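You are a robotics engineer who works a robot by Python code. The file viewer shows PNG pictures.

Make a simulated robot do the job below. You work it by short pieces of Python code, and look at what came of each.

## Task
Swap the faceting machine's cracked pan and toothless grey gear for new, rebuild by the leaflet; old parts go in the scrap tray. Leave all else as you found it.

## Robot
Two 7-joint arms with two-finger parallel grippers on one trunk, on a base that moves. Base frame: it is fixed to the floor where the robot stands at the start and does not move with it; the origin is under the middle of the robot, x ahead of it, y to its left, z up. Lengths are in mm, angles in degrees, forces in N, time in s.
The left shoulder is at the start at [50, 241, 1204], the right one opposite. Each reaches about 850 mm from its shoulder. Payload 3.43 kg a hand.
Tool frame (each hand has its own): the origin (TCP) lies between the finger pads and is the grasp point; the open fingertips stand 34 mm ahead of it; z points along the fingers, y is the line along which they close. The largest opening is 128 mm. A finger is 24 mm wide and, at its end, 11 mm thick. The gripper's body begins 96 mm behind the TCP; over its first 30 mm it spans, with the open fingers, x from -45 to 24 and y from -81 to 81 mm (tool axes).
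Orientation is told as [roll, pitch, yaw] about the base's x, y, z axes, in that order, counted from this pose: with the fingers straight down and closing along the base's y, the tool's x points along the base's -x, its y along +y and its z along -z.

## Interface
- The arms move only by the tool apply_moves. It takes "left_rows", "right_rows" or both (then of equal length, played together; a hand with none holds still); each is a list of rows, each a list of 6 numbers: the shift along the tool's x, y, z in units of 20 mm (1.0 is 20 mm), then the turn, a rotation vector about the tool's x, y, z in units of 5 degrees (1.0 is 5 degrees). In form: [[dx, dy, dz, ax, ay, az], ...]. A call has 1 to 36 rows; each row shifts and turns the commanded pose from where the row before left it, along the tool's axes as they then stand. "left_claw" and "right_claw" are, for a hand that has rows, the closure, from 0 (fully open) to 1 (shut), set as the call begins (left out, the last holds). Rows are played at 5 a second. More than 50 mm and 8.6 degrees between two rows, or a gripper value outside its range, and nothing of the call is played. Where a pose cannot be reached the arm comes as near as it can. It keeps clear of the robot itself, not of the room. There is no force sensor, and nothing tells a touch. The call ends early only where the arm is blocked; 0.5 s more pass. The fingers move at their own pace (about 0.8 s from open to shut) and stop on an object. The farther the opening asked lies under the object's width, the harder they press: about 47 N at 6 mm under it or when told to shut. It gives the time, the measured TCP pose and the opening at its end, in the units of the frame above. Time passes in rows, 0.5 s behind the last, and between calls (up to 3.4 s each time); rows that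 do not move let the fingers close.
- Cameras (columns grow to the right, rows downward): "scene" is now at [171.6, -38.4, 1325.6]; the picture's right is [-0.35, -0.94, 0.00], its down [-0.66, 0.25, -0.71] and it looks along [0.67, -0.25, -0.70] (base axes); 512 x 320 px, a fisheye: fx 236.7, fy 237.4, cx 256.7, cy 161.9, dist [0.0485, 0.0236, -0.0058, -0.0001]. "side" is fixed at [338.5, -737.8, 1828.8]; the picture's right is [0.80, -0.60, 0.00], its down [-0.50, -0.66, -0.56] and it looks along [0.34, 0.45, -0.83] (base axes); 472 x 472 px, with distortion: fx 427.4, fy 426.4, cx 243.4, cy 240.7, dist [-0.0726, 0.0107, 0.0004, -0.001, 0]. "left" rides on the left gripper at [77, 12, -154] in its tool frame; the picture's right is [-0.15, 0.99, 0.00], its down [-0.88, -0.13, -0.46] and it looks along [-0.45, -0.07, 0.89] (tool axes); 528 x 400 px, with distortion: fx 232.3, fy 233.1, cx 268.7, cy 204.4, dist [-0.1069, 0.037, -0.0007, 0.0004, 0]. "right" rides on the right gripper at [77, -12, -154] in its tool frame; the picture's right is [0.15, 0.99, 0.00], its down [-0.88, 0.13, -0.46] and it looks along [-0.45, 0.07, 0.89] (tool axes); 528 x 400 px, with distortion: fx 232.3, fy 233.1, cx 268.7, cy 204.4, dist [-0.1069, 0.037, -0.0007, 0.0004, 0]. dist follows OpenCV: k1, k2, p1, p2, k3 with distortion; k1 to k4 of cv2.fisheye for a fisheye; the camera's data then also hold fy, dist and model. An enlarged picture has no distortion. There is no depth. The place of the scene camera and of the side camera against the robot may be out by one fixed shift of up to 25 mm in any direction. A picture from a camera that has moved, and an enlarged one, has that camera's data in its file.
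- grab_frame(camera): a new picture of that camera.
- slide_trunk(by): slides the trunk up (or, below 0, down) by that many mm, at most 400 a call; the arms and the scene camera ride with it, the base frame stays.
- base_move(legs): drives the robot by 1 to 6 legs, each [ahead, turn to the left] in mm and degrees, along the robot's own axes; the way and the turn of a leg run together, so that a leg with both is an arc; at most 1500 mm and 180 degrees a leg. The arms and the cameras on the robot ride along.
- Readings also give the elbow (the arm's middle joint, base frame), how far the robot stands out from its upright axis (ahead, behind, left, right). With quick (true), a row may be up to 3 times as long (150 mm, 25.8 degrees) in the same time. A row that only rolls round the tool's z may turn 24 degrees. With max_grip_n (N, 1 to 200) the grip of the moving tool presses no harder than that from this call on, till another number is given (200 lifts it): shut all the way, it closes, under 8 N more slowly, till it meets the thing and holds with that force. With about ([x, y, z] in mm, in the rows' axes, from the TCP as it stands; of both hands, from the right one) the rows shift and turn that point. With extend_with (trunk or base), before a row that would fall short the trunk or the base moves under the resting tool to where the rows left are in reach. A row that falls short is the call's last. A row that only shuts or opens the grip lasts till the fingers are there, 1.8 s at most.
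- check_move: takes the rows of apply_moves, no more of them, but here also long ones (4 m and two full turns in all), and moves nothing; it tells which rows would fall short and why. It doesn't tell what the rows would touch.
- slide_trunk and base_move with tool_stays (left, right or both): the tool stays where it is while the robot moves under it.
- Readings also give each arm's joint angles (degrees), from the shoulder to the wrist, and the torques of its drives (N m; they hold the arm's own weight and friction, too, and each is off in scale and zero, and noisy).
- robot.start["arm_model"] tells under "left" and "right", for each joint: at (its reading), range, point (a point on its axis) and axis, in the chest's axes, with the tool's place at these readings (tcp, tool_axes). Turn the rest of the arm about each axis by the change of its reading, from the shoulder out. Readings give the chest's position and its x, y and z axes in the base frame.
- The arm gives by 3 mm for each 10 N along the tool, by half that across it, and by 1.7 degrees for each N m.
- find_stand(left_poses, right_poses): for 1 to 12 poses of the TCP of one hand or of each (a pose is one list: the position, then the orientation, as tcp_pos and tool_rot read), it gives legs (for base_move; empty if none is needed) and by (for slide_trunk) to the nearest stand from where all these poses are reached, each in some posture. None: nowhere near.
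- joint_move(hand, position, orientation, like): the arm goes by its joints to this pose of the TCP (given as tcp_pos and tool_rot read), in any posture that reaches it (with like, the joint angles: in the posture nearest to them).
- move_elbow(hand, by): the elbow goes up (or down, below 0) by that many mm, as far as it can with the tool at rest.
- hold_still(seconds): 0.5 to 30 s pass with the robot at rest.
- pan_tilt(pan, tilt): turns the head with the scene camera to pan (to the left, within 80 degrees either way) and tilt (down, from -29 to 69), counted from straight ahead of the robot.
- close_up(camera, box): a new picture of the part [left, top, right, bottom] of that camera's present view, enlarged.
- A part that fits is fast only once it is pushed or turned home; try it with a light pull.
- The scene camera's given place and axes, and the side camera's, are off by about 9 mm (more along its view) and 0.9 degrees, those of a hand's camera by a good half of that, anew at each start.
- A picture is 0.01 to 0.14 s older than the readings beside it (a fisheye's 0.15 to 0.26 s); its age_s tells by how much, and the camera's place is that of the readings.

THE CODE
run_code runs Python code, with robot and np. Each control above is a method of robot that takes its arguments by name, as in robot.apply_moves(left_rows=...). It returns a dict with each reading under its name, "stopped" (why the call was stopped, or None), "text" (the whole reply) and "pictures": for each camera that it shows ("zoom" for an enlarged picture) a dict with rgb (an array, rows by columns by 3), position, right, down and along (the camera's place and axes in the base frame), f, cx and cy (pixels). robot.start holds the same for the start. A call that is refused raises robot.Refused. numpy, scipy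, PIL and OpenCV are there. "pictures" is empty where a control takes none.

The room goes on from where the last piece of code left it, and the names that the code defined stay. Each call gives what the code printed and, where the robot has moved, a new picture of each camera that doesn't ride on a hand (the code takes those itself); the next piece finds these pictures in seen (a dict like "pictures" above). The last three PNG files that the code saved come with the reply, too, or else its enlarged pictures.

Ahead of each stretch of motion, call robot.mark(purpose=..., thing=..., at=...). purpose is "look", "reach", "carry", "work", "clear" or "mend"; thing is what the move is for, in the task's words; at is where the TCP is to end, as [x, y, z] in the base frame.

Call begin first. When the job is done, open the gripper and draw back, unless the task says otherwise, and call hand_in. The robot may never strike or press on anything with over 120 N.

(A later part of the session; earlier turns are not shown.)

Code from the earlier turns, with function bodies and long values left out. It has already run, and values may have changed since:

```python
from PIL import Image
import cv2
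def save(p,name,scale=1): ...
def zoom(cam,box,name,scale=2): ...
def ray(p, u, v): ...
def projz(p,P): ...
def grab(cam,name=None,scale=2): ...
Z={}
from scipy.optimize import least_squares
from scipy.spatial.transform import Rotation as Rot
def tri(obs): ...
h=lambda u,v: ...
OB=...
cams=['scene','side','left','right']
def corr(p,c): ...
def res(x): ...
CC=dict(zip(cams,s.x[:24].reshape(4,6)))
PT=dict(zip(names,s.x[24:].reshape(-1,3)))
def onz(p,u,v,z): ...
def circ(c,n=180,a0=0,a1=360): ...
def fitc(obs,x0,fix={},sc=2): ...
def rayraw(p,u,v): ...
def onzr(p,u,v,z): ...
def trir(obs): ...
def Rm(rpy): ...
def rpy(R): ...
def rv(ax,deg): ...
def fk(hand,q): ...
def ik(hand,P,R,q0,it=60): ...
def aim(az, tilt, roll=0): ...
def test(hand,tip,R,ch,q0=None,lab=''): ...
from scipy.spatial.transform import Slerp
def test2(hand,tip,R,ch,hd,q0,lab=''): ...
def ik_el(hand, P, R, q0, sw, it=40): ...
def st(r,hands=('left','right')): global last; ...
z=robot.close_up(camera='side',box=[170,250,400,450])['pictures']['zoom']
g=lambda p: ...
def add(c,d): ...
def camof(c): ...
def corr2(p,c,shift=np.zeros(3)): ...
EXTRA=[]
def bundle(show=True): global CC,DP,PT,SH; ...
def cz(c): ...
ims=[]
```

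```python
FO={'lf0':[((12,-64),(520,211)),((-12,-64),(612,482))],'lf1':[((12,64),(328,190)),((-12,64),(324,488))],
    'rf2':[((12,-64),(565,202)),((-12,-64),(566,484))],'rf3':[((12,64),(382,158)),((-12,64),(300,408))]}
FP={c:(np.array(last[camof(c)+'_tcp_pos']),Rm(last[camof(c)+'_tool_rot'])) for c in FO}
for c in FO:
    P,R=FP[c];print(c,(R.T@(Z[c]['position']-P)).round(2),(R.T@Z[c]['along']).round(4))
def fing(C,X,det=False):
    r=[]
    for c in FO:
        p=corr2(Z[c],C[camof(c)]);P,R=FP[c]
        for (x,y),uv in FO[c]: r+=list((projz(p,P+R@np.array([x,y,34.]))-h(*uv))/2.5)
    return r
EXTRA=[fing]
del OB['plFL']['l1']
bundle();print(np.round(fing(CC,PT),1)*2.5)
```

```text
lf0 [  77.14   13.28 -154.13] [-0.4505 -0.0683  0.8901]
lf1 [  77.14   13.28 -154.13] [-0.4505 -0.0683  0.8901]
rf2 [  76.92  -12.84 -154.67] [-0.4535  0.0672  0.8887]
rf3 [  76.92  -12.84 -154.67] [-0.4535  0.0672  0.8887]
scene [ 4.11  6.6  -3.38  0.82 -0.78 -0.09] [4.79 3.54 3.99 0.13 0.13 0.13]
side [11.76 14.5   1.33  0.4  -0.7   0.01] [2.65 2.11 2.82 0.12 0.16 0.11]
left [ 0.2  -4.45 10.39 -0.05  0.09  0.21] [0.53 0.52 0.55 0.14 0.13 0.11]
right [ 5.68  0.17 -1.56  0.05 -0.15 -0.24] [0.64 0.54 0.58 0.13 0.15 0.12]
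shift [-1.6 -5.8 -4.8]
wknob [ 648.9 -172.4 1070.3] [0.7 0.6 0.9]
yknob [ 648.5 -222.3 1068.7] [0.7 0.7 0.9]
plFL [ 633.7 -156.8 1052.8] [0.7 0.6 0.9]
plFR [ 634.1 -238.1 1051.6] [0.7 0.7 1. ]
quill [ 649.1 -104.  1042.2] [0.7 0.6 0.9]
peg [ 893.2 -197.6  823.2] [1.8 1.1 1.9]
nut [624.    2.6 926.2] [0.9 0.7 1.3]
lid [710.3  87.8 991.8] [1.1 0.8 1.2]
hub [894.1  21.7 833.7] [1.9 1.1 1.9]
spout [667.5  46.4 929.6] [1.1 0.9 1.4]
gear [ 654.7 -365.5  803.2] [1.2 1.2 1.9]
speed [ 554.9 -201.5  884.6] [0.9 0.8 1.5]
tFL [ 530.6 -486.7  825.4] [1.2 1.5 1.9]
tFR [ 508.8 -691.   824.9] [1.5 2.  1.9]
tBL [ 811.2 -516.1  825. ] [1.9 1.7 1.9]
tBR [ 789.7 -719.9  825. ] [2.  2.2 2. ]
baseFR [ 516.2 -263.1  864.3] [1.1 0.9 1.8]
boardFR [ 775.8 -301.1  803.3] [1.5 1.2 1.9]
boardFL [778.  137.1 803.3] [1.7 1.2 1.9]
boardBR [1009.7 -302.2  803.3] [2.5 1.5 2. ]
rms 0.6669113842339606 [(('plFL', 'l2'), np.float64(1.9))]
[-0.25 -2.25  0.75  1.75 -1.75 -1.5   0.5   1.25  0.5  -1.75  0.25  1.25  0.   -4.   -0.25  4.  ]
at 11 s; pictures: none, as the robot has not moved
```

```python
ZC={k:cz(k) for k in Z}
def onaxis(p,u,v,c,r,az):
    # height of a pixel on the vertical line at radius r, azimuth az from centre c
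    Q=np.array([c[0]+r*np.cos(np.radians(az)),c[1]+r*np.sin(np.radians(az))]);d=ray(p,*h(u,v));t=(Q-p['position'][:2])@d[:2]/(d[:2]@d[:2]);return (p['position']+t*d).round(1)
print('lap',fitc([(ZC['l1'],[(388,325),(722,335),(555,190),(555,473)]),(ZC['sc2'],[(357,615),(913,532),(715,386)]),(ZC['sd2'],[(143,655),(420,437),(370,823)]),(ZC['sc4'],[(256,630),(705,615),(490,444),(475,820)]),(ZC['l2'],[(571,280),(880,300),(725,132),(735,438)])],[623,0,905,76]))
print('ringtop',fitc([(ZC['l1'],[(349,340),(756,335),(555,173),(560,516)]),(ZC['sc2'],[(280,605),(967,530),(715,320),(545,778)]),(ZC['sd2'],[(81,645),(420,370),(360,838)]),(ZC['sc4'],[(199,620),(753,600),(490,388),(475,843)])],[623,0,918,90]))
print('ringtop in',fitc([(ZC['sc2'],[(297,605),(953,530),(715,327),(545,765)]),(ZC['sd2'],[(96,645),(420,380),(360,825)]),(ZC['sc4'],[(212,620),(741,600),(490,395),(475,831)])],[623,0,918,87]))
print('ringflange',fitc([(ZC['l1'],[(337,315),(773,312)]),(ZC['sc2'],[(276,670),(1001,565),(565,868)]),(ZC['sd2'],[(69,690),(370,912)]),(ZC['sc4'],[(190,660),(773,640),(475,906)])],[623,0,900,98]))
print('newpan',fitc([(ZC['l1'],[(506,660),(835,660),(670,541)]),(ZC['sc2'],[(620,88),(800,190)]),(ZC['sd3'],[(138,225),(541,222),(340,76),(335,374)]),(ZC['l2'],[(691,665),(981,675),(840,790)]),(ZC['sc4'],[(420,96),(602,222),(390,368)])],[891,18,845,93]))
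print('oldgear',fitc([(ZC['l1'],[(243,520),(372,520),(305,469)]),(ZC['sc1'],[(116,640),(385,622),(240,706)]),(ZC['sd2'],[(532,645),(625,713)]),(ZC['sc5'],[(48,483),(245,485),(146,555)])],[648,-105,985,25]))
print('lid',fitc([(ZC['l1'],[(714,595),(850,595),(780,650)]),(ZC['sc2'],[(90,213),(317,178),(235,132)]),(ZC['sd2'],[(356,130),(547,118),(460,56)]),(ZC['sc4'],[(75,272),(259,255),(178,202)])],[709,85,992,25]))
T=PT['lid']
for lab,uv,r in [('lid under',(150,349),28.5),('tank bottom',(195,427),24),('nutbottom',None,0)]:
    if uv: print(lab,onaxis(ZC['sc4'],*uv,T,r,194))
print('socket',[tri([(ZC['sc4'],h(*a)),(ZC['l1'],h(*b))])[0].round(1) for a,b in [((207,484),(781,438)),((262,478),(737,441))]])
CMD={k:(np.array(last[k+'_tcp_pos']),Rm(last[k+'_tool_rot'])) for k in ('left','right')}
def densify(start,wps,blend=25,amax=14):
    # wps: (P,R,v) with v mm per row; returns poses, one per row, corners rounded, speed eased
    Ps=[start[0]]+[np.array(w[0],float) for w in wps];Rs=[start[1]]+[w[1] for w in wps];vs=[w[2] for w in wps]
    L=[max(np.linalg.norm(Ps[i+1]-Ps[i]),np.degrees(Rot.from_matrix(Rs[i].T@Rs[i+1]).magnitude())*5.3,1e-3) for i in range(len(wps))]
    S=np.r_[0,np.cumsum(L)];sl=Slerp(S,Rot.from_matrix(Rs));PA=np.array(Ps)
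    lin=lambda s:np.array([np.interp(s,S,PA[:,i]) for i in range(3)])
    def at(s):
        s=min(max(s,0),S[-1])
        for i in range(1,len(S)-1):
            b=min(wps[i-1][3] if len(wps[i-1])>3 else blend,L[i-1]/2,L[i]/2)
            if b>0 and abs(s-S[i])<b:
                t=(s-S[i]+b)/(2*b);P=(1-t)**2*lin(S[i]-b)+2*t*(1-t)*PA[i]+t*t*lin(S[i]+b)
                Rc=Rot.from_matrix(Rs[i]);a=(Rc.inv()*sl(S[i]-b)).as_rotvec();c=(Rc.inv()*sl(S[i]+b)).as_rotvec()
                return P,(Rc*Rot.from_rotvec((1-t)**2*a+t*t*c)).as_matrix()
        return lin(s),sl(s).as_matrix()
    g=np.linspace(0,S[-1],600);ds=g[1]-g[0];v=np.array([vs[min(np.searchsorted(S,s,side='right')-1,len(vs)-1)] for s in g],float)
    v[0]=min(v[0],4);v[-1]=min(v[-1],3)
    for i in range(1,600): v[i]=min(v[i],np.sqrt(v[i-1]**2+2*amax*ds))
    for i in range(598,-1,-1): v[i]=min(v[i],np.sqrt(v[i+1]**2+2*amax*ds))
    t=np.r_[0,np.cumsum(ds/((v[1:]+v[:-1])/2))];n=max(1,int(np.ceil(t[-1])))
    return [at(np.interp(t[-1]*k/n,t,g)) for k in range(1,n+1)]
def torows(start,poses):
    P,R=start;rows=[]
    for P2,R2 in poses:
        rows.append(list(R.T@(P2-P)/20)+list(np.degrees(Rot.from_matrix(R.T@R2).as_rotvec())/5));P,R=P2,R2
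    return [[float(x) for x in r] for r in rows]
def chk(hand,wps,start=None):
    poses=[(np.array(w[0],float),w[1]) for w in wps]
    r=robot.check_move(**{hand+'_rows':torows(CMD[hand],poses)});print(r['text'][:900])
def cl(w): return float(np.clip(1-w/128,0,1))
def go(hand,wps,w=None,grip=None,pre=0,post=0,**kw):
    poses=[CMD[hand]]*pre+(densify(CMD[hand],wps,**kw) if wps else []);poses+=[poses[-1] if poses else CMD[hand]]*post
    r=None
    while poses:
        n=len(poses) if len(poses)<=36 else min(36,(len(poses)+1)//2)
        a={hand+'_rows':torows(CMD[hand],poses[:n])}
        if w is not None: a[hand+'_claw']=cl(w)
        if grip is not None: a['max_grip_n']=grip
        r=robot.apply_moves(**a);CMD[hand]=poses[n-1];poses=poses[n:]
        if r.get('stopped'):
            print(r['text'][-400:]);CMD[hand]=(np.array(r[hand+'_tcp_pos']),Rm(r[hand+'_tool_rot']));break
    st(r,(hand,));P,R=CMD[hand]
    print('  cmd',P.round(1),'err',(np.array(r[hand+'_tcp_pos'])-P).round(1),np.degrees(Rot.from_matrix(Rm(r[hand+'_tool_rot'])@R.T).as_rotvec()).round(2),'tq',r[hand+'_joint torques'])
    return r
TK=np.array([710.3,87.8,952.])
def tankpose(az,t=55,back=0,up=0,c=None):
    R=aim(az,t);return (TK if c is None else c)-(22+back)*R[:,2]+[0,0,up],R
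for a0 in (15,30,45):
    print(a0);chk('left',[tankpose(a0,back=70,up=60),tankpose(a0,back=50),tankpose(a0),tankpose(a0,up=35)]+[tankpose(a0-d,up=35) for d in range(10,91,10)]+[tankpose(a0-90),tankpose(a0-90,back=70)])
```

```text
lap (array([624.1,   2.5, 902.9,  75.7]), np.float64(0.51))
ringtop (array([623.6,   2. , 916.9,  90.7]), np.float64(1.11))
ringtop in (array([623.8,   1.8, 917. ,  87. ]), np.float64(1.19))
ringflange (array([623.6,   2.5, 893.4,  99.8]), np.float64(0.22))
newpan (array([894.6,  21.8, 841.5,  95.2]), np.float64(0.53))
oldgear (array([ 648.4, -103.9,  980.4,   26.8]), np.float64(0.51))
lid (array([709.7,  87.2, 992.5,  28.6]), np.float64(0.44))
lid under [678.9  92.9 986.3]
tank bottom [684.6  90.1 943.2]
socket [array([701.5,  98.6, 893.2]), array([697. ,  77.4, 898. ])]
15
left hand would fall short: row 15 (row 15: joint 3, 5 at its end (1 is at the shoulder); short by 35.0 mm and 0.0 degrees; another posture of the arm reaches the last pose; with extend_with the robot looks for a place from which the rows are in reach)
30
left hand would fall short: row 15 (row 15: joint 3, 5 at its end (1 is at the shoulder); short by 14.0 mm and 0.0 degrees; another posture of the arm reaches the last pose; with extend_with the robot looks for a place from which the rows are in reach)
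45
left hand would fall short: row 1 (row 1: the arm would meet the robot's body; short by 20.0 mm and 5.0 degrees; another posture of the arm reaches the last pose; with extend_with the robot looks for a place from which the rows are in reach)
at 11 s; pictures: scene, side
```

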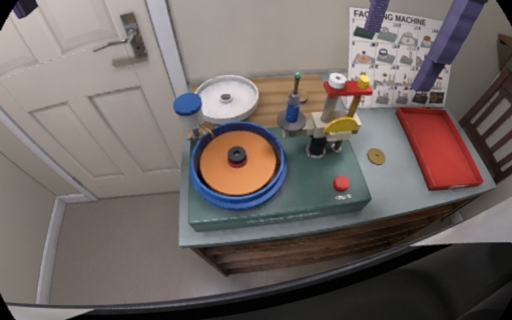

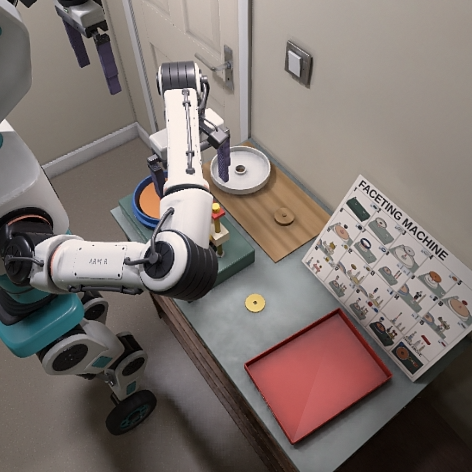

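```python
TK=np.array([710.0,87.5,954.])
A0=20
robot.mark(purpose='reach',thing='drip tank',at=tankpose(A0)[0].round(1).tolist())
r=go('left',[(*tankpose(A0,back=55,up=5),40)],w=78)
Z['l3']=zoom('left',[150,60,390,300],'a.png')
p=grab('left','b.png')
Z['sc6']=zoom('scene',[165,80,245,160],'c.png')
```

```text
left [649.2, 67.0, 1002.7] [0.0, -55.0, 19.7] w 78.3 q [118, -7, -122, 119, -118, 90, -35] el [524.6, 218.3, 1336.6]
t 13.2 base [214.7, 8.4, 4.4] chest [214.0, 8.4, 1205.0]
  cmd [ 650.7   65.9 1003.2] err [-1.5  1.1 -0.5] [-0.  -0.  -0.3] tq [10.73, 3.41, 4.03, -0.53, -0.52, 0.75, -0.07]
at 13 s; pictures: scene, side, a.png, b.png, c.png
```

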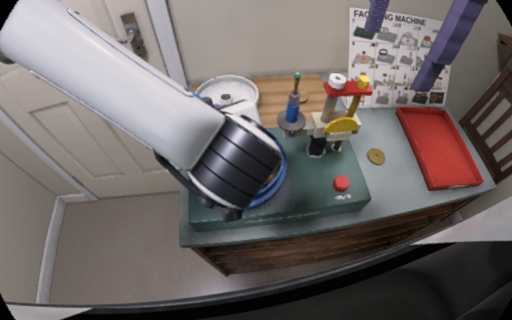

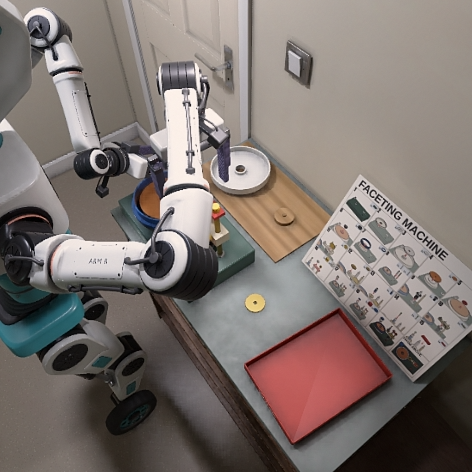

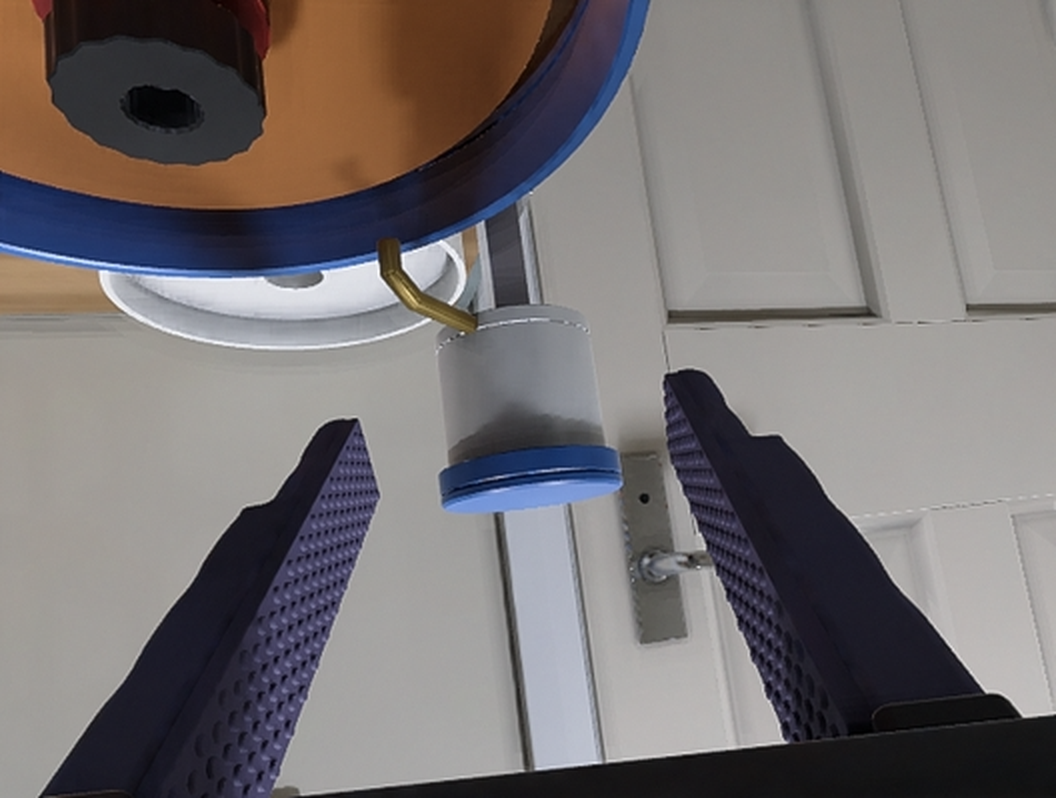

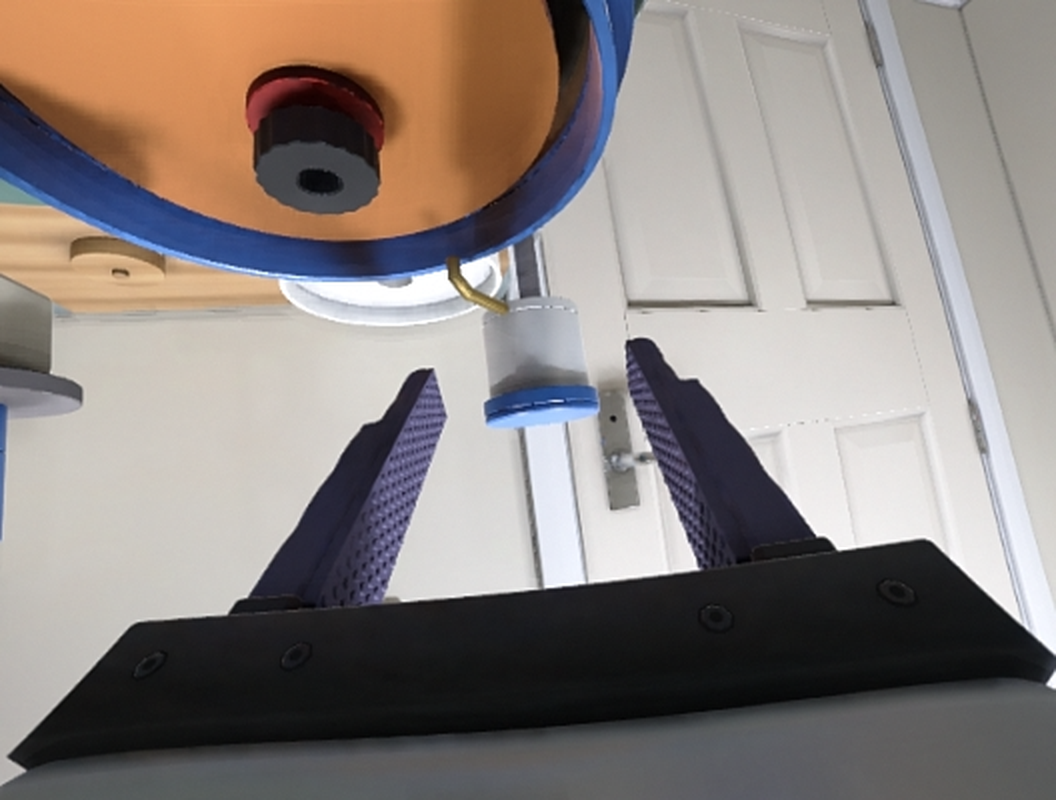

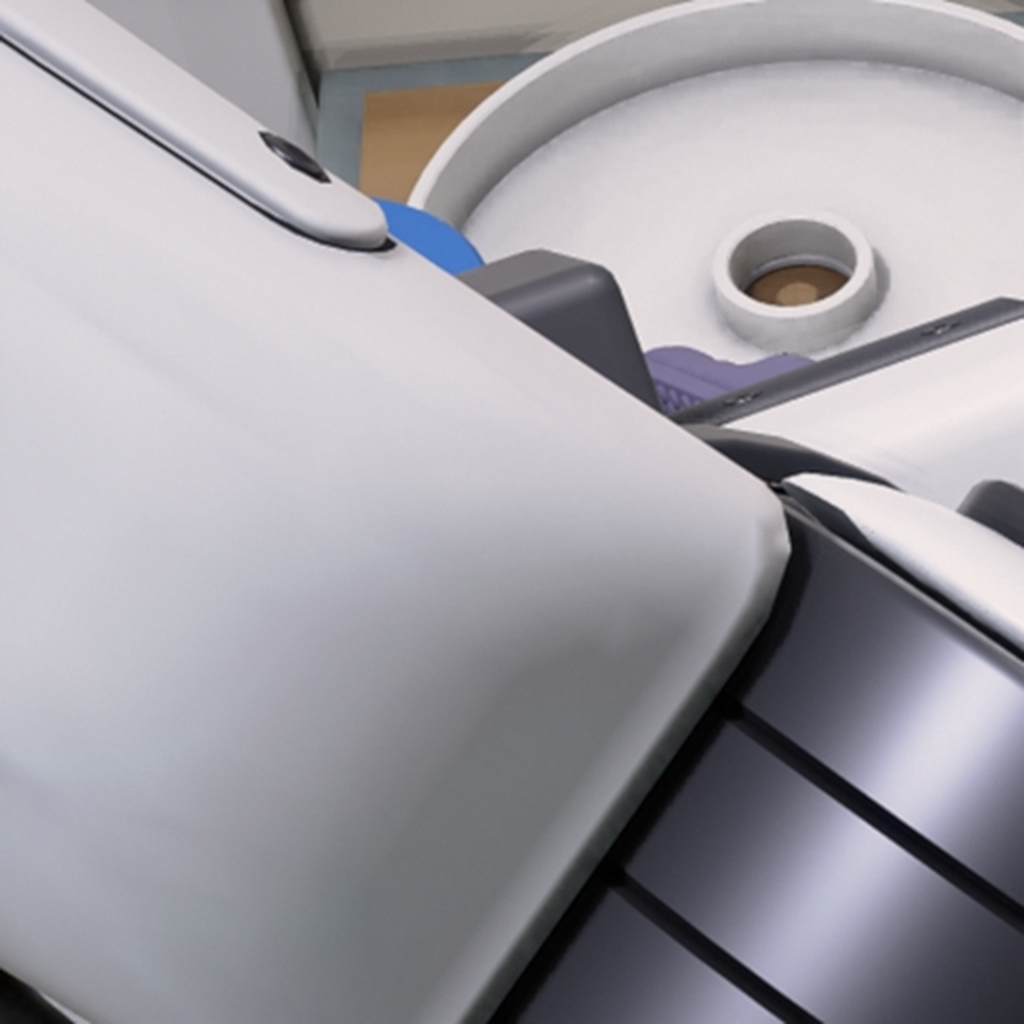

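```python
def sync(hand):
    CMD[hand]=(np.array(last[hand+'_tcp_pos']),Rm(last[hand+'_tool_rot']))
def overlay(c,circles=(),lines=(),name='a.png',gam=1.0,flip=False,p=None):
    p=cz(c) if p is None else p;im=np.asarray(p['rgb']).astype(np.uint8);im=(255*(im/255.)**gam).astype(np.uint8);im=cv2.resize(im,None,fx=2,fy=2,interpolation=cv2.INTER_CUBIC)
    for cc in circles:
        for q in (projz(p,circ(cc,72) if len(cc)==4 else cc)+.5)*2-.5: 
            if np.all(np.abs(q)<1e4): cv2.circle(im,tuple(int(x) for x in np.round(q*8)),8,(0,255,0),-1,cv2.LINE_AA,3)
    for l in lines:
        q=(projz(p,np.array(l,float))+.5)*2-.5;cv2.polylines(im,[np.round(q*8).astype(np.int32)],False,(255,0,255),1,cv2.LINE_AA,3)
    if flip: im=im[::-1,::-1]
    Image.fromarray(im).save(name)
add('l3',dict(nut=(163,107),spout=(388,241),lid=(533,494)))
bundle()
Z['l4']=robot.close_up(camera='left',box=[215,110,325,225])['pictures']['zoom']
T=PT['lid']
overlay('l4',[(T[0],T[1],T[2],28.5),(T[0],T[1],981,28.5),(T[0],T[1],939,25),(624,2.5,917,90.5)],name='a.png')
Z['l5']=robot.close_up(camera='left',box=[110,20,210,115])['pictures']['zoom']
N=PT['nut']
overlay('l5',[(N[0],N[1],N[2],18),(N[0],N[1],913,18),(N[0],N[1],907,20),(N[0],N[1],903,20)],name='b.png',gam=.6)
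```

```text
scene [ 3.77  8.29 -4.27  0.93 -0.75  0.02] [4.81 3.53 4.02 0.12 0.11 0.12]
side [ 9.4  15.31  2.32  0.49 -0.55  0.07] [2.44 2.05 2.73 0.11 0.14 0.11]
left [ 0.4  -5.04  9.86 -0.23  0.04  0.3 ] [0.46 0.49 0.51 0.13 0.11 0.11]
right [ 6.18  0.08 -1.89 -0.01 -0.28 -0.19] [0.61 0.53 0.58 0.13 0.14 0.11]
shift [ 0.9 -6.6 -4.3]
wknob [ 649.2 -172.8 1071.7] [0.6 0.5 0.6]
yknob [ 648.7 -222.6 1070.1] [0.6 0.6 0.6]
plFL [ 634.1 -157.2 1054.2] [0.6 0.5 0.6]
plFR [ 634.3 -238.4 1053. ] [0.7 0.6 0.7]
quill [ 649.6 -104.5 1043.6] [0.6 0.5 0.6]
peg [ 893.5 -198.4  825.6] [1.6 0.9 1.3]
nut [625.1   2.  928. ] [0.8 0.5 0.8]
lid [711.5  87.  993.1] [0.9 0.5 0.7]
hub [895.   20.6 836. ] [1.6 0.8 1.3]
spout [668.6  45.4 931.3] [1.  0.5 0.8]
gear [ 655.2 -365.4  805.2] [1.1 1.  1.4]
speed [ 555.8 -201.6  886.1] [0.8 0.7 1.2]
tFL [ 530.9 -486.   827.2] [1.2 1.3 1.6]
tFR [ 508.7 -689.7  826.7] [1.4 1.9 1.6]
tBL [ 811.  -516.   826.9] [1.8 1.5 1.6]
tBR [ 789.1 -719.3  826.9] [1.9 2.  1.6]
baseFR [ 516.9 -263.1  865.8] [1.  0.8 1.5]
boardFR [ 776.2 -301.4  805.6] [1.3 1.  1.3]
boardFL [779.3 136.  805.5] [1.5 0.8 1.3]
boardBR [1009.8 -302.9  805.8] [2.2 1.3 1.4]
rms 0.6894506530853706 [(('plFL', 'l2'), np.float64(2.1))]
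at 13 s; pictures: a.png, b.png
```

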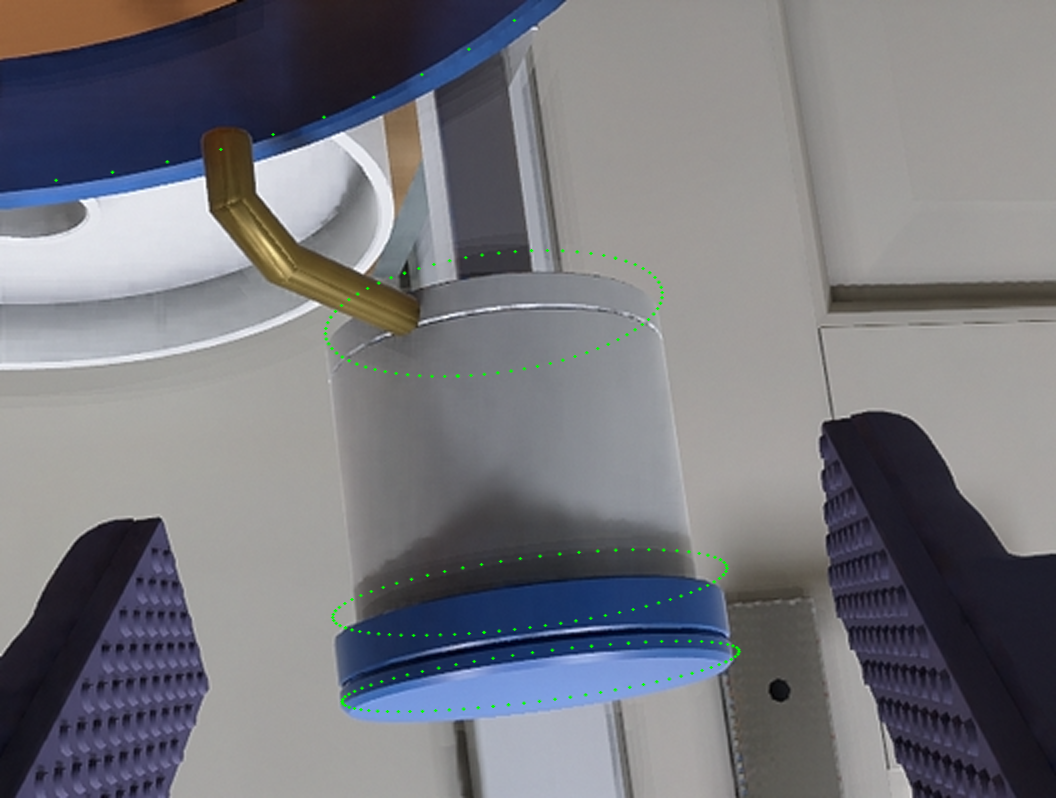

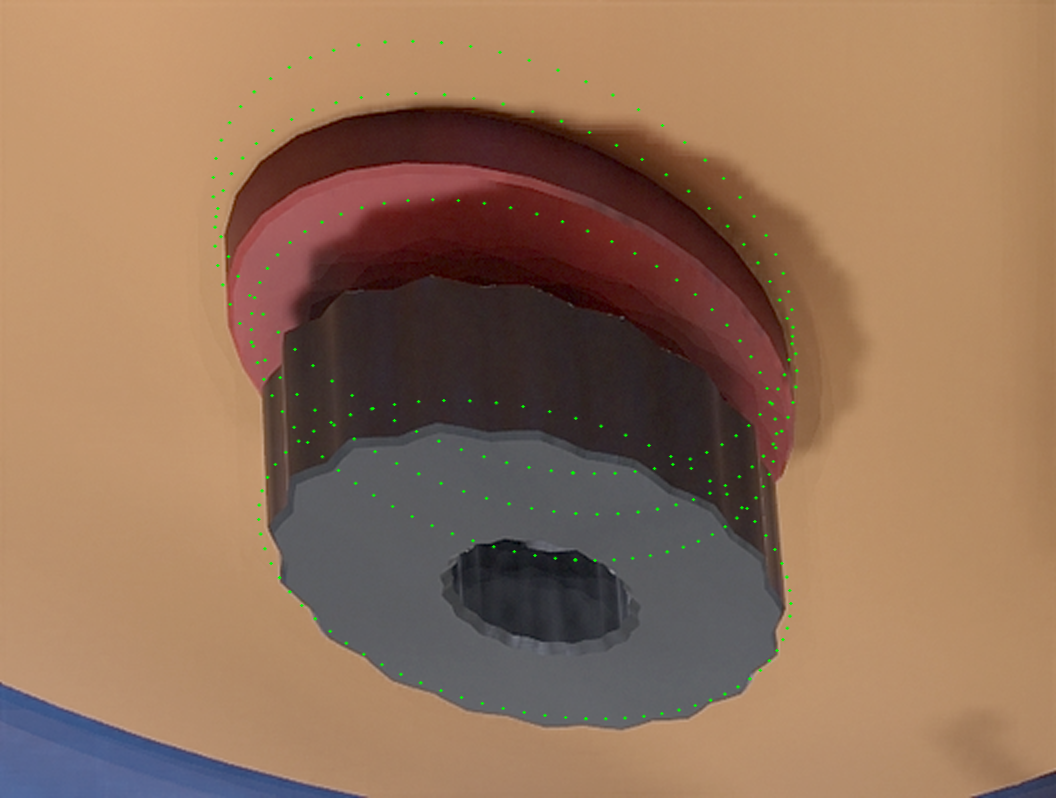

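```python
sync('left')
TK=np.array([711.2,87.1,956.])
r=go('left',[(*tankpose(A0),16)])
r=go('left',[],w=0,post=1)
Z['l6']=zoom('left',[190,70,350,230],'a.png')
robot.mark(purpose='work',thing='drip tank',at=tankpose(A0,up=5)[0].round(1).tolist())
r=go('left',[(*tankpose(A0,up=5),3)])
Z['l7']=zoom('left',[190,70,350,230],'b.png')
```

```text
left [695.6, 81.0, 968.1] [0.1, -55.0, 20.2] w 78.3 q [113, -6, -129, 112, -124, 84, -37] el [537.2, 227.3, 1313.3]
t 14.6 base [214.7, 8.4, 4.4] chest [214.1, 8.3, 1205.0]
  cmd [694.3  80.9 968.6] err [ 1.3  0.1 -0.5] [0.05 0.02 0.28] tq [11.88, 2.9, 3.69, -0.54, -0.63, 0.75, -0.06]
left [696.3, 81.9, 968.2] [0.1, -55.1, 20.2] w 48.9 q [113, -6, -129, 112, -124, 84, -37] el [537.2, 227.3, 1313.3]
t 15.7 base [214.7, 8.4, 4.4] chest [214.1, 8.3, 1205.0]
  cmd [694.3  80.9 968.6] err [ 2.   1.  -0.4] [ 0.09 -0.07  0.28] tq [11.5, 2.16, 3.86, -0.86, -0.6, 0.8, -0.02]
left [696.3, 81.1, 973.6] [0.2, -55.0, 20.1] w 48.9 q [114, -6, -128, 112, -123, 84, -38] el [535.8, 227.3, 1319.7]
t 16.5 base [214.7, 8.4, 4.4] chest [214.1, 8.3, 1205.0]
  cmd [694.3  80.9 973.6] err [ 2.   0.2 -0. ] [0.11 0.04 0.26] tq [12.07, 2.91, 4.08, -1.24, -0.59, 0.88, -0.07]
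at 17 s; pictures: scene, side, a.png, b.png
```

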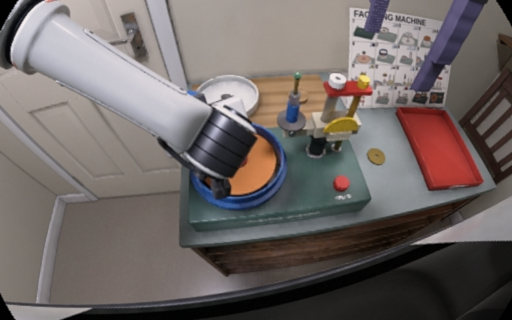

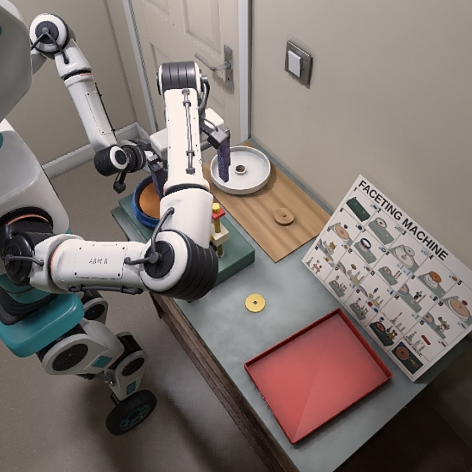

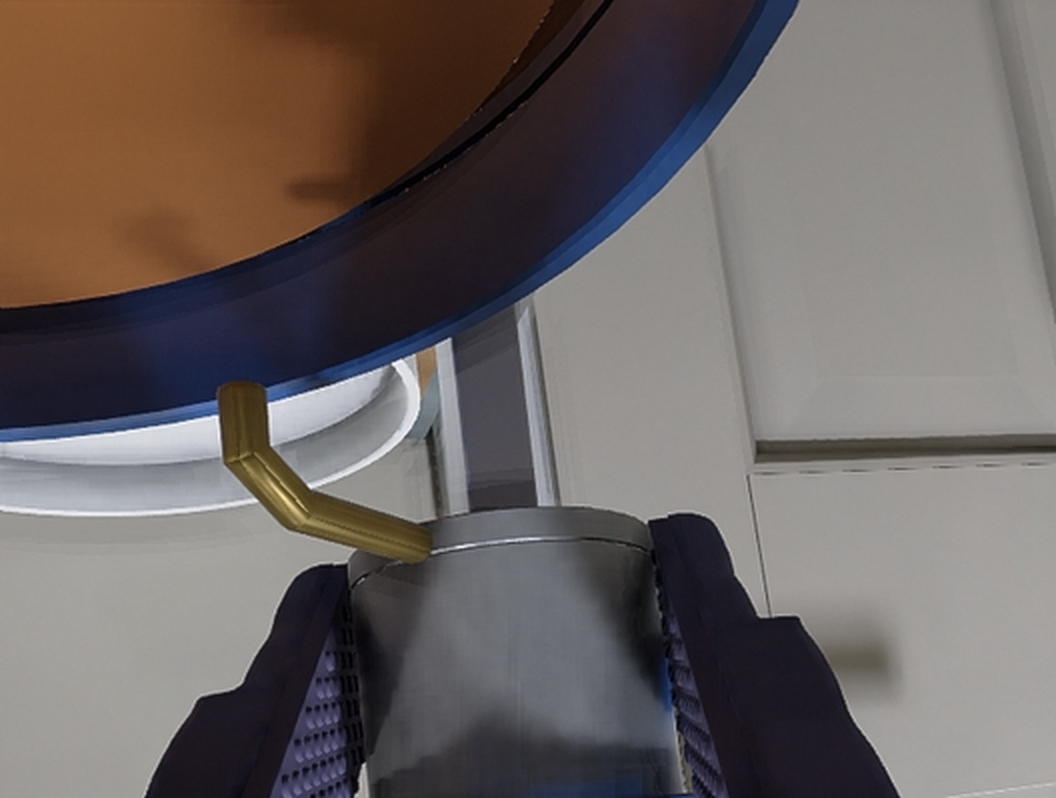

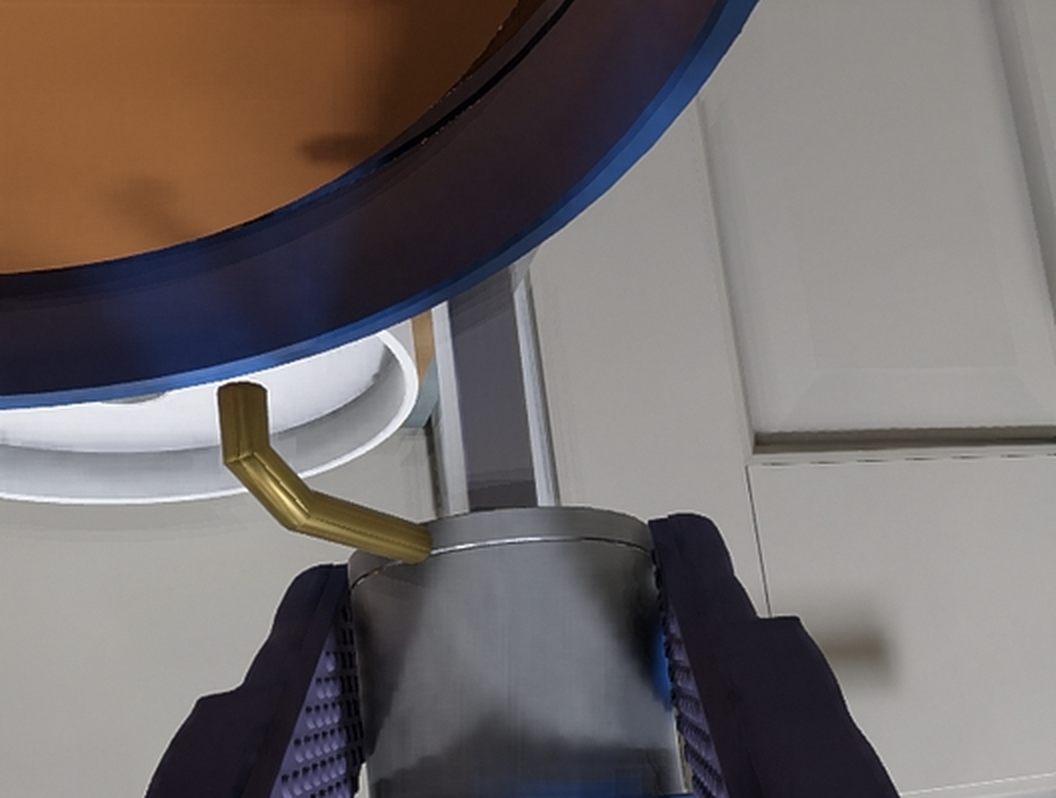

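```python
robot.mark(purpose='carry',thing='drip tank',at=tankpose(A0,up=42)[0].round(1).tolist())
r=go('left',[(*tankpose(A0,up=42),10)])
Z['l8']=zoom('left',[205,60,305,160],'a.png')
Z['sd5']=zoom('side',[135,120,215,200],'b.png')
```

```text
left [696.8, 81.8, 1011.1] [0.2, -55.0, 20.1] w 48.9 q [119, -3, -125, 114, -120, 84, -42] el [521.3, 242.2, 1347.0]
t 17.9 base [214.7, 8.4, 4.4] chest [214.1, 8.3, 1205.0]
  cmd [ 694.3   80.9 1010.6] err [2.5 0.9 0.5] [0.11 0.04 0.26] tq [11.85, 3.01, 4.12, -1.18, -0.69, 0.99, -0.01]
at 18 s; pictures: scene, side, a.png, b.png
```

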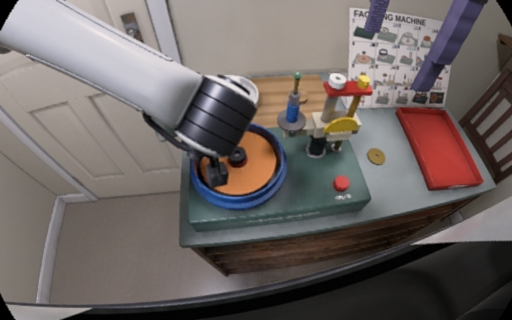

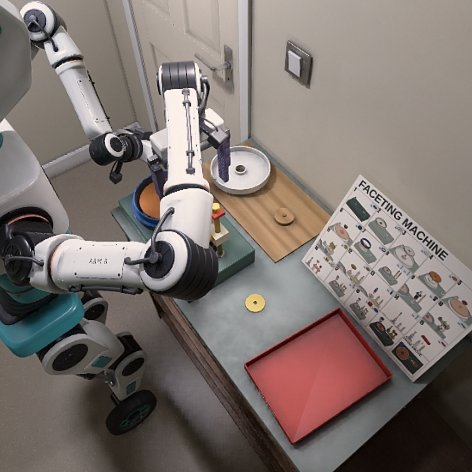

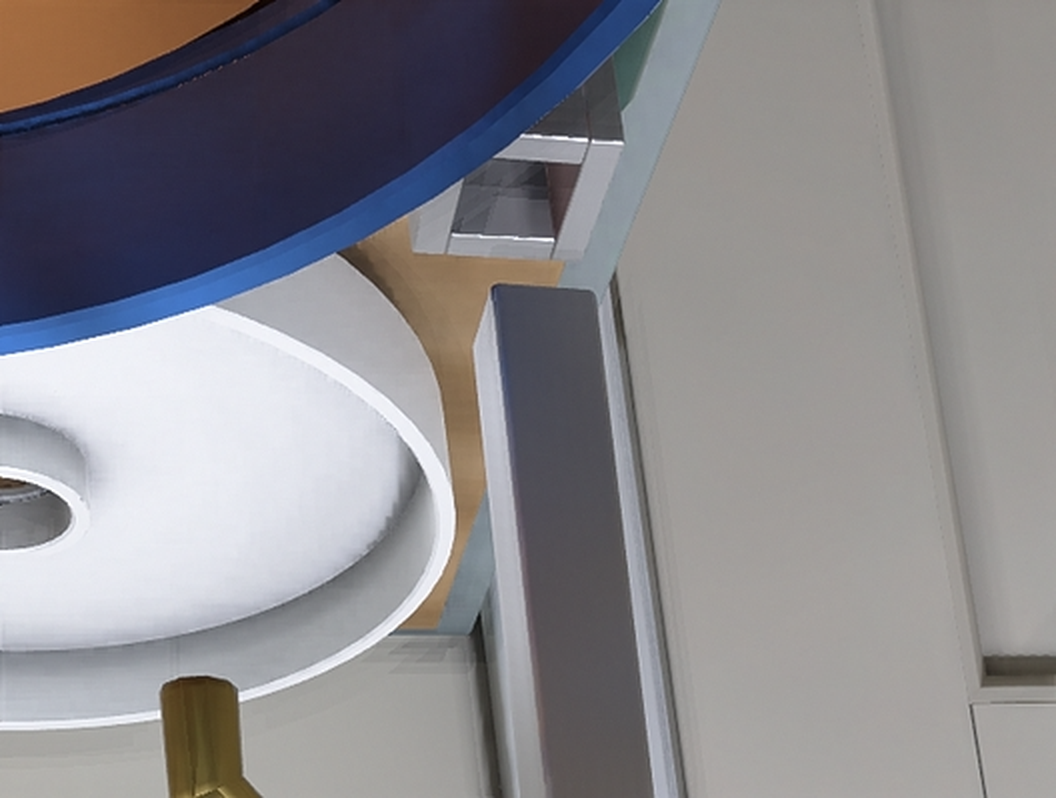

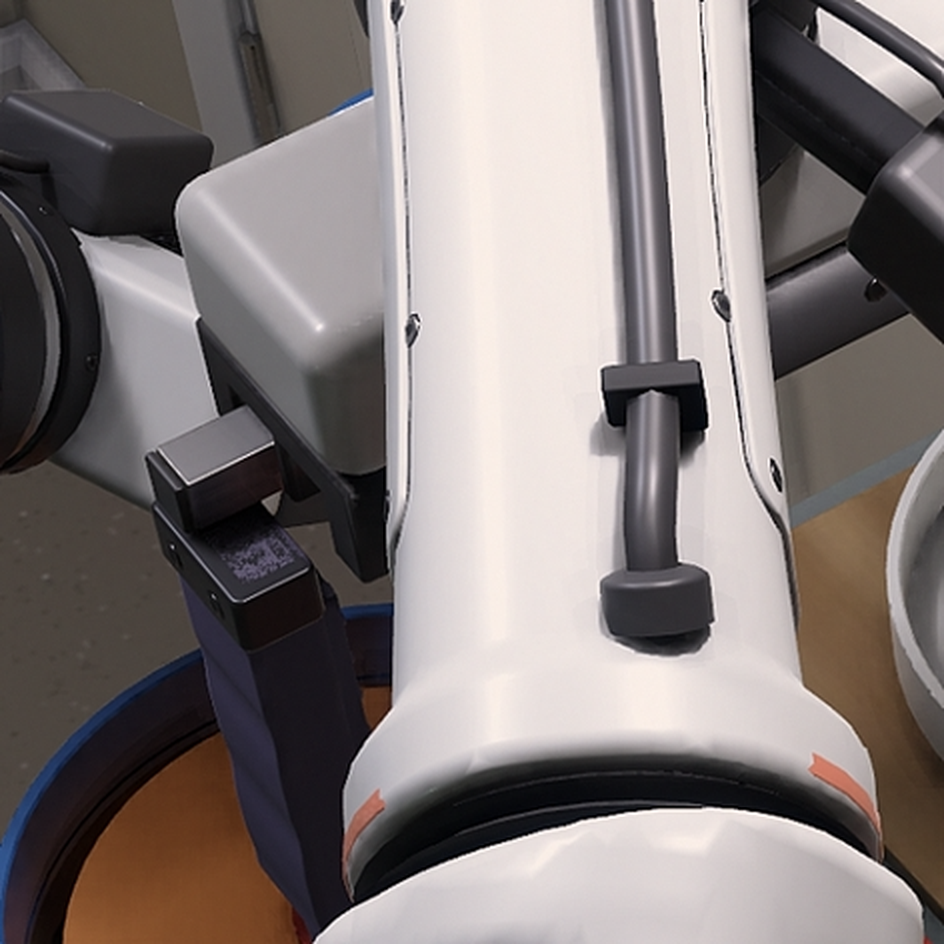

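```python
p=cz('l8')
for z in (895,897,899): print(z,[onz(p,*h(*uv),z)[:2].round(1).tolist() for uv in [(623,141),(582,259),(412,252),(583,165),(553,243),(451,236)]])
for z in (912,914,916,918): print(z,[onz(p,*h(*uv),z)[:2].round(1).tolist() for uv in [(494,285),(596,290),(474,350)]])
# put my commanded pose in step with the mean of the last readings
P,R=CMD['left'];CMD['left']=(P+[1.9,0.4,-0.1],rv([0,0,1],0.26)@rv([1,0,0],0.1)@R)
TKc=np.array([711.3,87.2,956.])
G0=(CMD['left'][0]-[0,0,42],CMD['left'][1])   # grasp pose with the tank home
def tk(turn,up,d=(0,0)):
    Rz=rv([0,0,1],turn);return TKc+Rz@(G0[0]-TKc)+[d[0],d[1],up],Rz@G0[1]
wps=[(*tk(-a,42-8*(a/90)**2),42) for a in range(10,91,10)]
chk('left',wps+[tk(-90,0)])
```

```text
895 [[706.3, 98.0], [726.6, 98.2], [727.1, 77.5], [710.4, 94.4], [723.9, 94.0], [723.8, 81.6]]
897 [[703.8, 97.1], [723.8, 97.3], [724.3, 76.9], [707.9, 93.6], [721.2, 93.1], [721.1, 81.0]]
899 [[701.3, 96.1], [721.0, 96.4], [721.5, 76.3], [705.4, 92.7], [718.5, 92.3], [718.3, 80.3]]
912 [[708.1, 81.8], [708.0, 93.2], [719.9, 81.7]]
914 [[705.3, 81.0], [705.2, 92.2], [716.9, 80.9]]
916 [[702.4, 80.2], [702.3, 91.2], [713.8, 80.1]]
918 [[699.5, 79.4], [699.5, 90.2], [710.7, 79.4]]
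every row is in reach
at 18 s; pictures: scene, side
```

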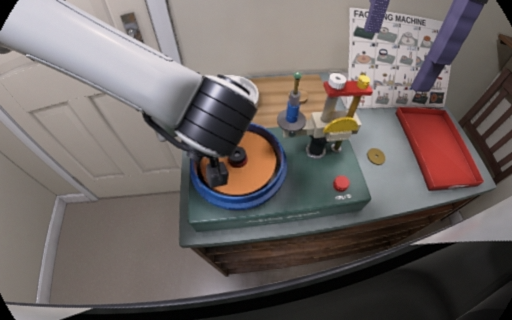

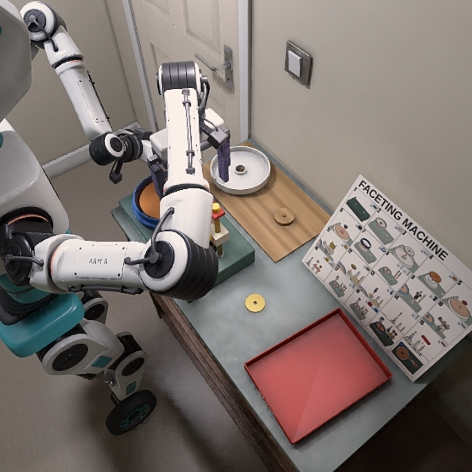

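```python
robot.mark(purpose='carry',thing='drip tank, spout turned aside',at=tk(-90,0)[0].round(1).tolist())
r=go('left',[(*tk(-a,42-11*(a/90)**2),42) for a in range(10,91,10)])
Z['l9']=zoom('left',[210,65,290,135],'a.png')
Z['sc7']=zoom('scene',[180,112,222,154],'b.png')
```

```text
left [704.7, 103.1, 1000.0] [-0.1, -55.1, -69.6] w 48.8 q [121, 36, -146, 106, -153, -19, -112] el [464.0, 440.9, 1320.9]
t 21.1 base [214.7, 8.4, 4.4] chest [213.9, 8.5, 1204.4]
  cmd [705.4 102.3 999.5] err [-0.7  0.8  0.5] [-0.11  0.12  0.06] tq [12.52, -1.69, 5.58, -1.11, 0.22, -0.19, -0.02]
at 21 s; pictures: scene, side, a.png, b.png
```

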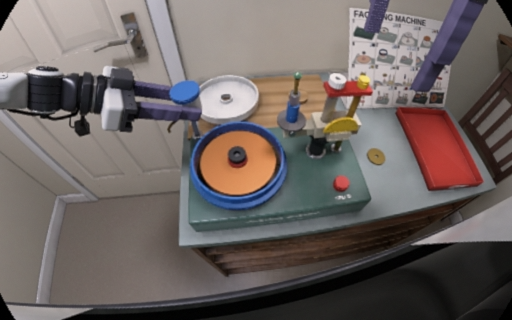

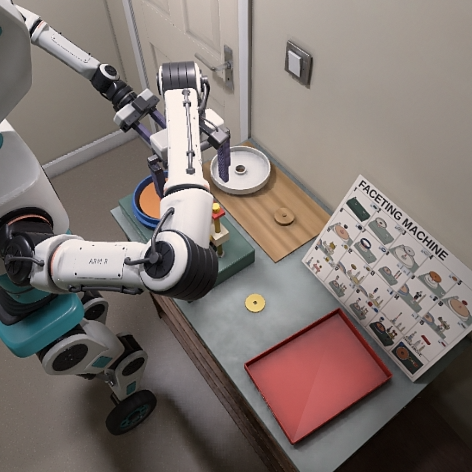

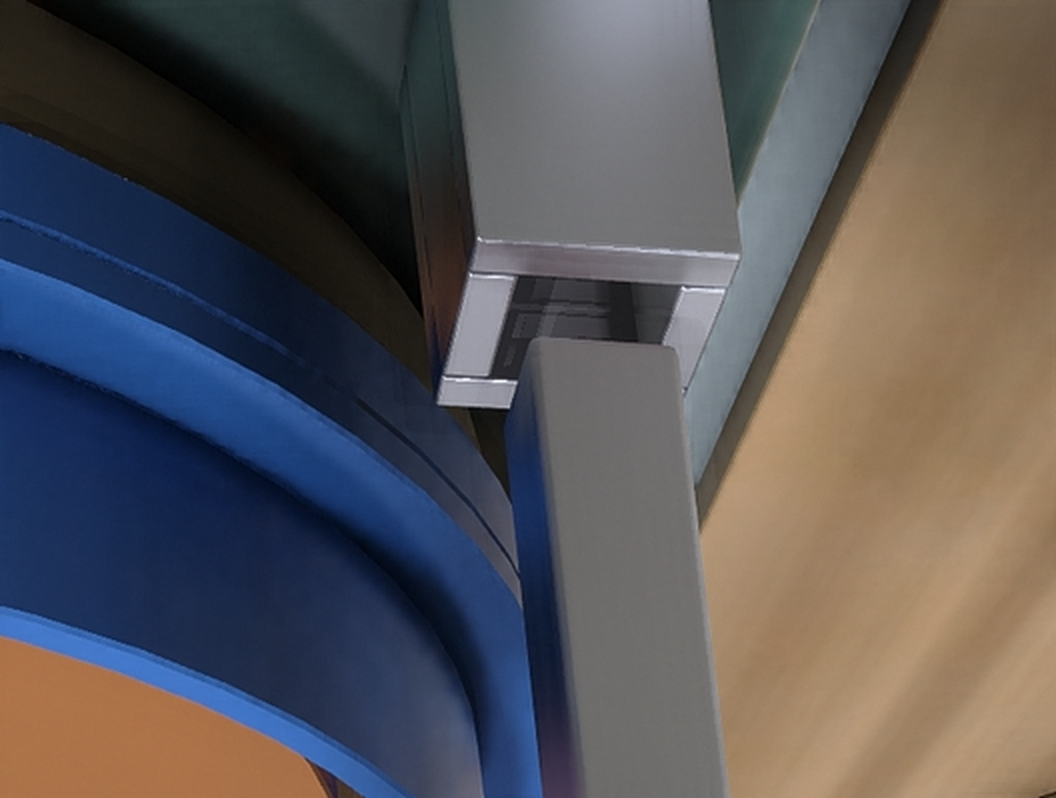

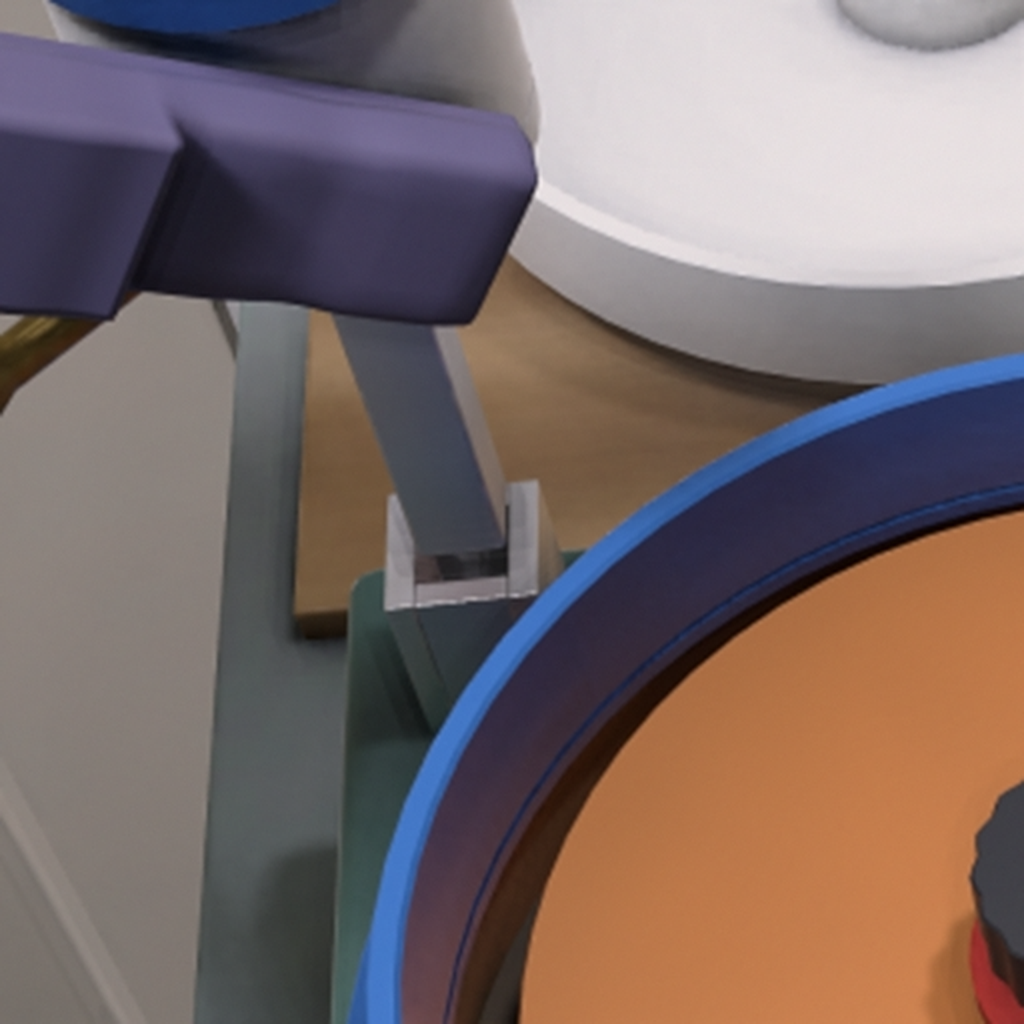

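```python
p=cz('l9');q=cz('sc7')
f=lambda p,pts,z:np.array([onz(p,*h(*uv),z)[:2] for uv in pts])
so=f(p,[(477,239),(740,254),(437,404)],899);print('socket l',so.round(1).tolist(),((so[1]+so[2])/2).round(2));c1=(so[1]+so[2])/2
print(' inner',f(p,[(517,277),(682,287),(493,378)],899).round(1).tolist())
so=f(q,[(386,610),(538,596),(538,481),(387,495)],899);print('socket s',so.round(1).tolist(),so.mean(0).round(2));c2=so.mean(0)
print(' inner',f(q,[(415,584),(508,576)],899).round(1).tolist())
for z in (902,903,904,905):
    a=f(p,[(534,338),(678,346),(505,421)],z);b=f(q,[(415,555),(503,547)],z)
    print(z,'left',a.round(1).tolist(),((a[1]+a[2])/2-c1).round(2),'scene',(b.mean(0)+[6,0]-c2).round(2),np.linalg.norm(b[0]-b[1]).round(1))
```

```text
socket l [[700.9, 99.6], [720.7, 99.9], [701.0, 79.9]] [710.87  89.88]
 inner [[704.6, 95.7], [717.3, 95.8], [704.9, 83.6]]
socket s [[698.5, 96.2], [698.1, 76.1], [718.4, 76.1], [718.7, 96.5]] [708.42  86.21]
 inner [[702.5, 92.4], [702.1, 80.1]]
902 left [[706.0, 93.0], [717.3, 93.1], [705.7, 82.6]] [ 0.62 -2.06] scene [ 2.4  -0.27] 11.7
903 left [[705.6, 94.5], [716.8, 94.5], [705.3, 84.1]] [ 0.19 -0.59] scene [ 1.53 -0.51] 11.7
904 left [[705.3, 95.9], [716.3, 95.9], [704.9, 85.6]] [-0.25  0.87] scene [ 0.67 -0.74] 11.6
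905 left [[704.9, 97.3], [715.8, 97.3], [704.5, 87.1]] [-0.69  2.34] scene [-0.19 -0.98] 11.6
at 21 s; pictures: none, as the robot has not moved
```

```python
D1=(-0.2,0.5)
r=go('left',[(*tk(-90,29,D1),3),(*tk(-90,22,D1),3)])
Z['l10']=zoom('left',[210,75,290,145],'a.png')
```

```text
left [704.7, 102.7, 989.5] [-0.1, -55.1, -69.6] w 48.9 q [119, 36, -145, 106, -154, -18, -113] el [464.6, 446.0, 1315.5]
t 22.1 base [214.7, 8.4, 4.4] chest [213.8, 8.6, 1204.5]
  cmd [705.2 102.8 990.5] err [-0.5 -0.1 -1. ] [-0.11  0.12  0.06] tq [12.33, -1.15, 5.73, -0.93, 0.29, -0.48, 0.0]
at 22 s; pictures: scene, side, a.png
```

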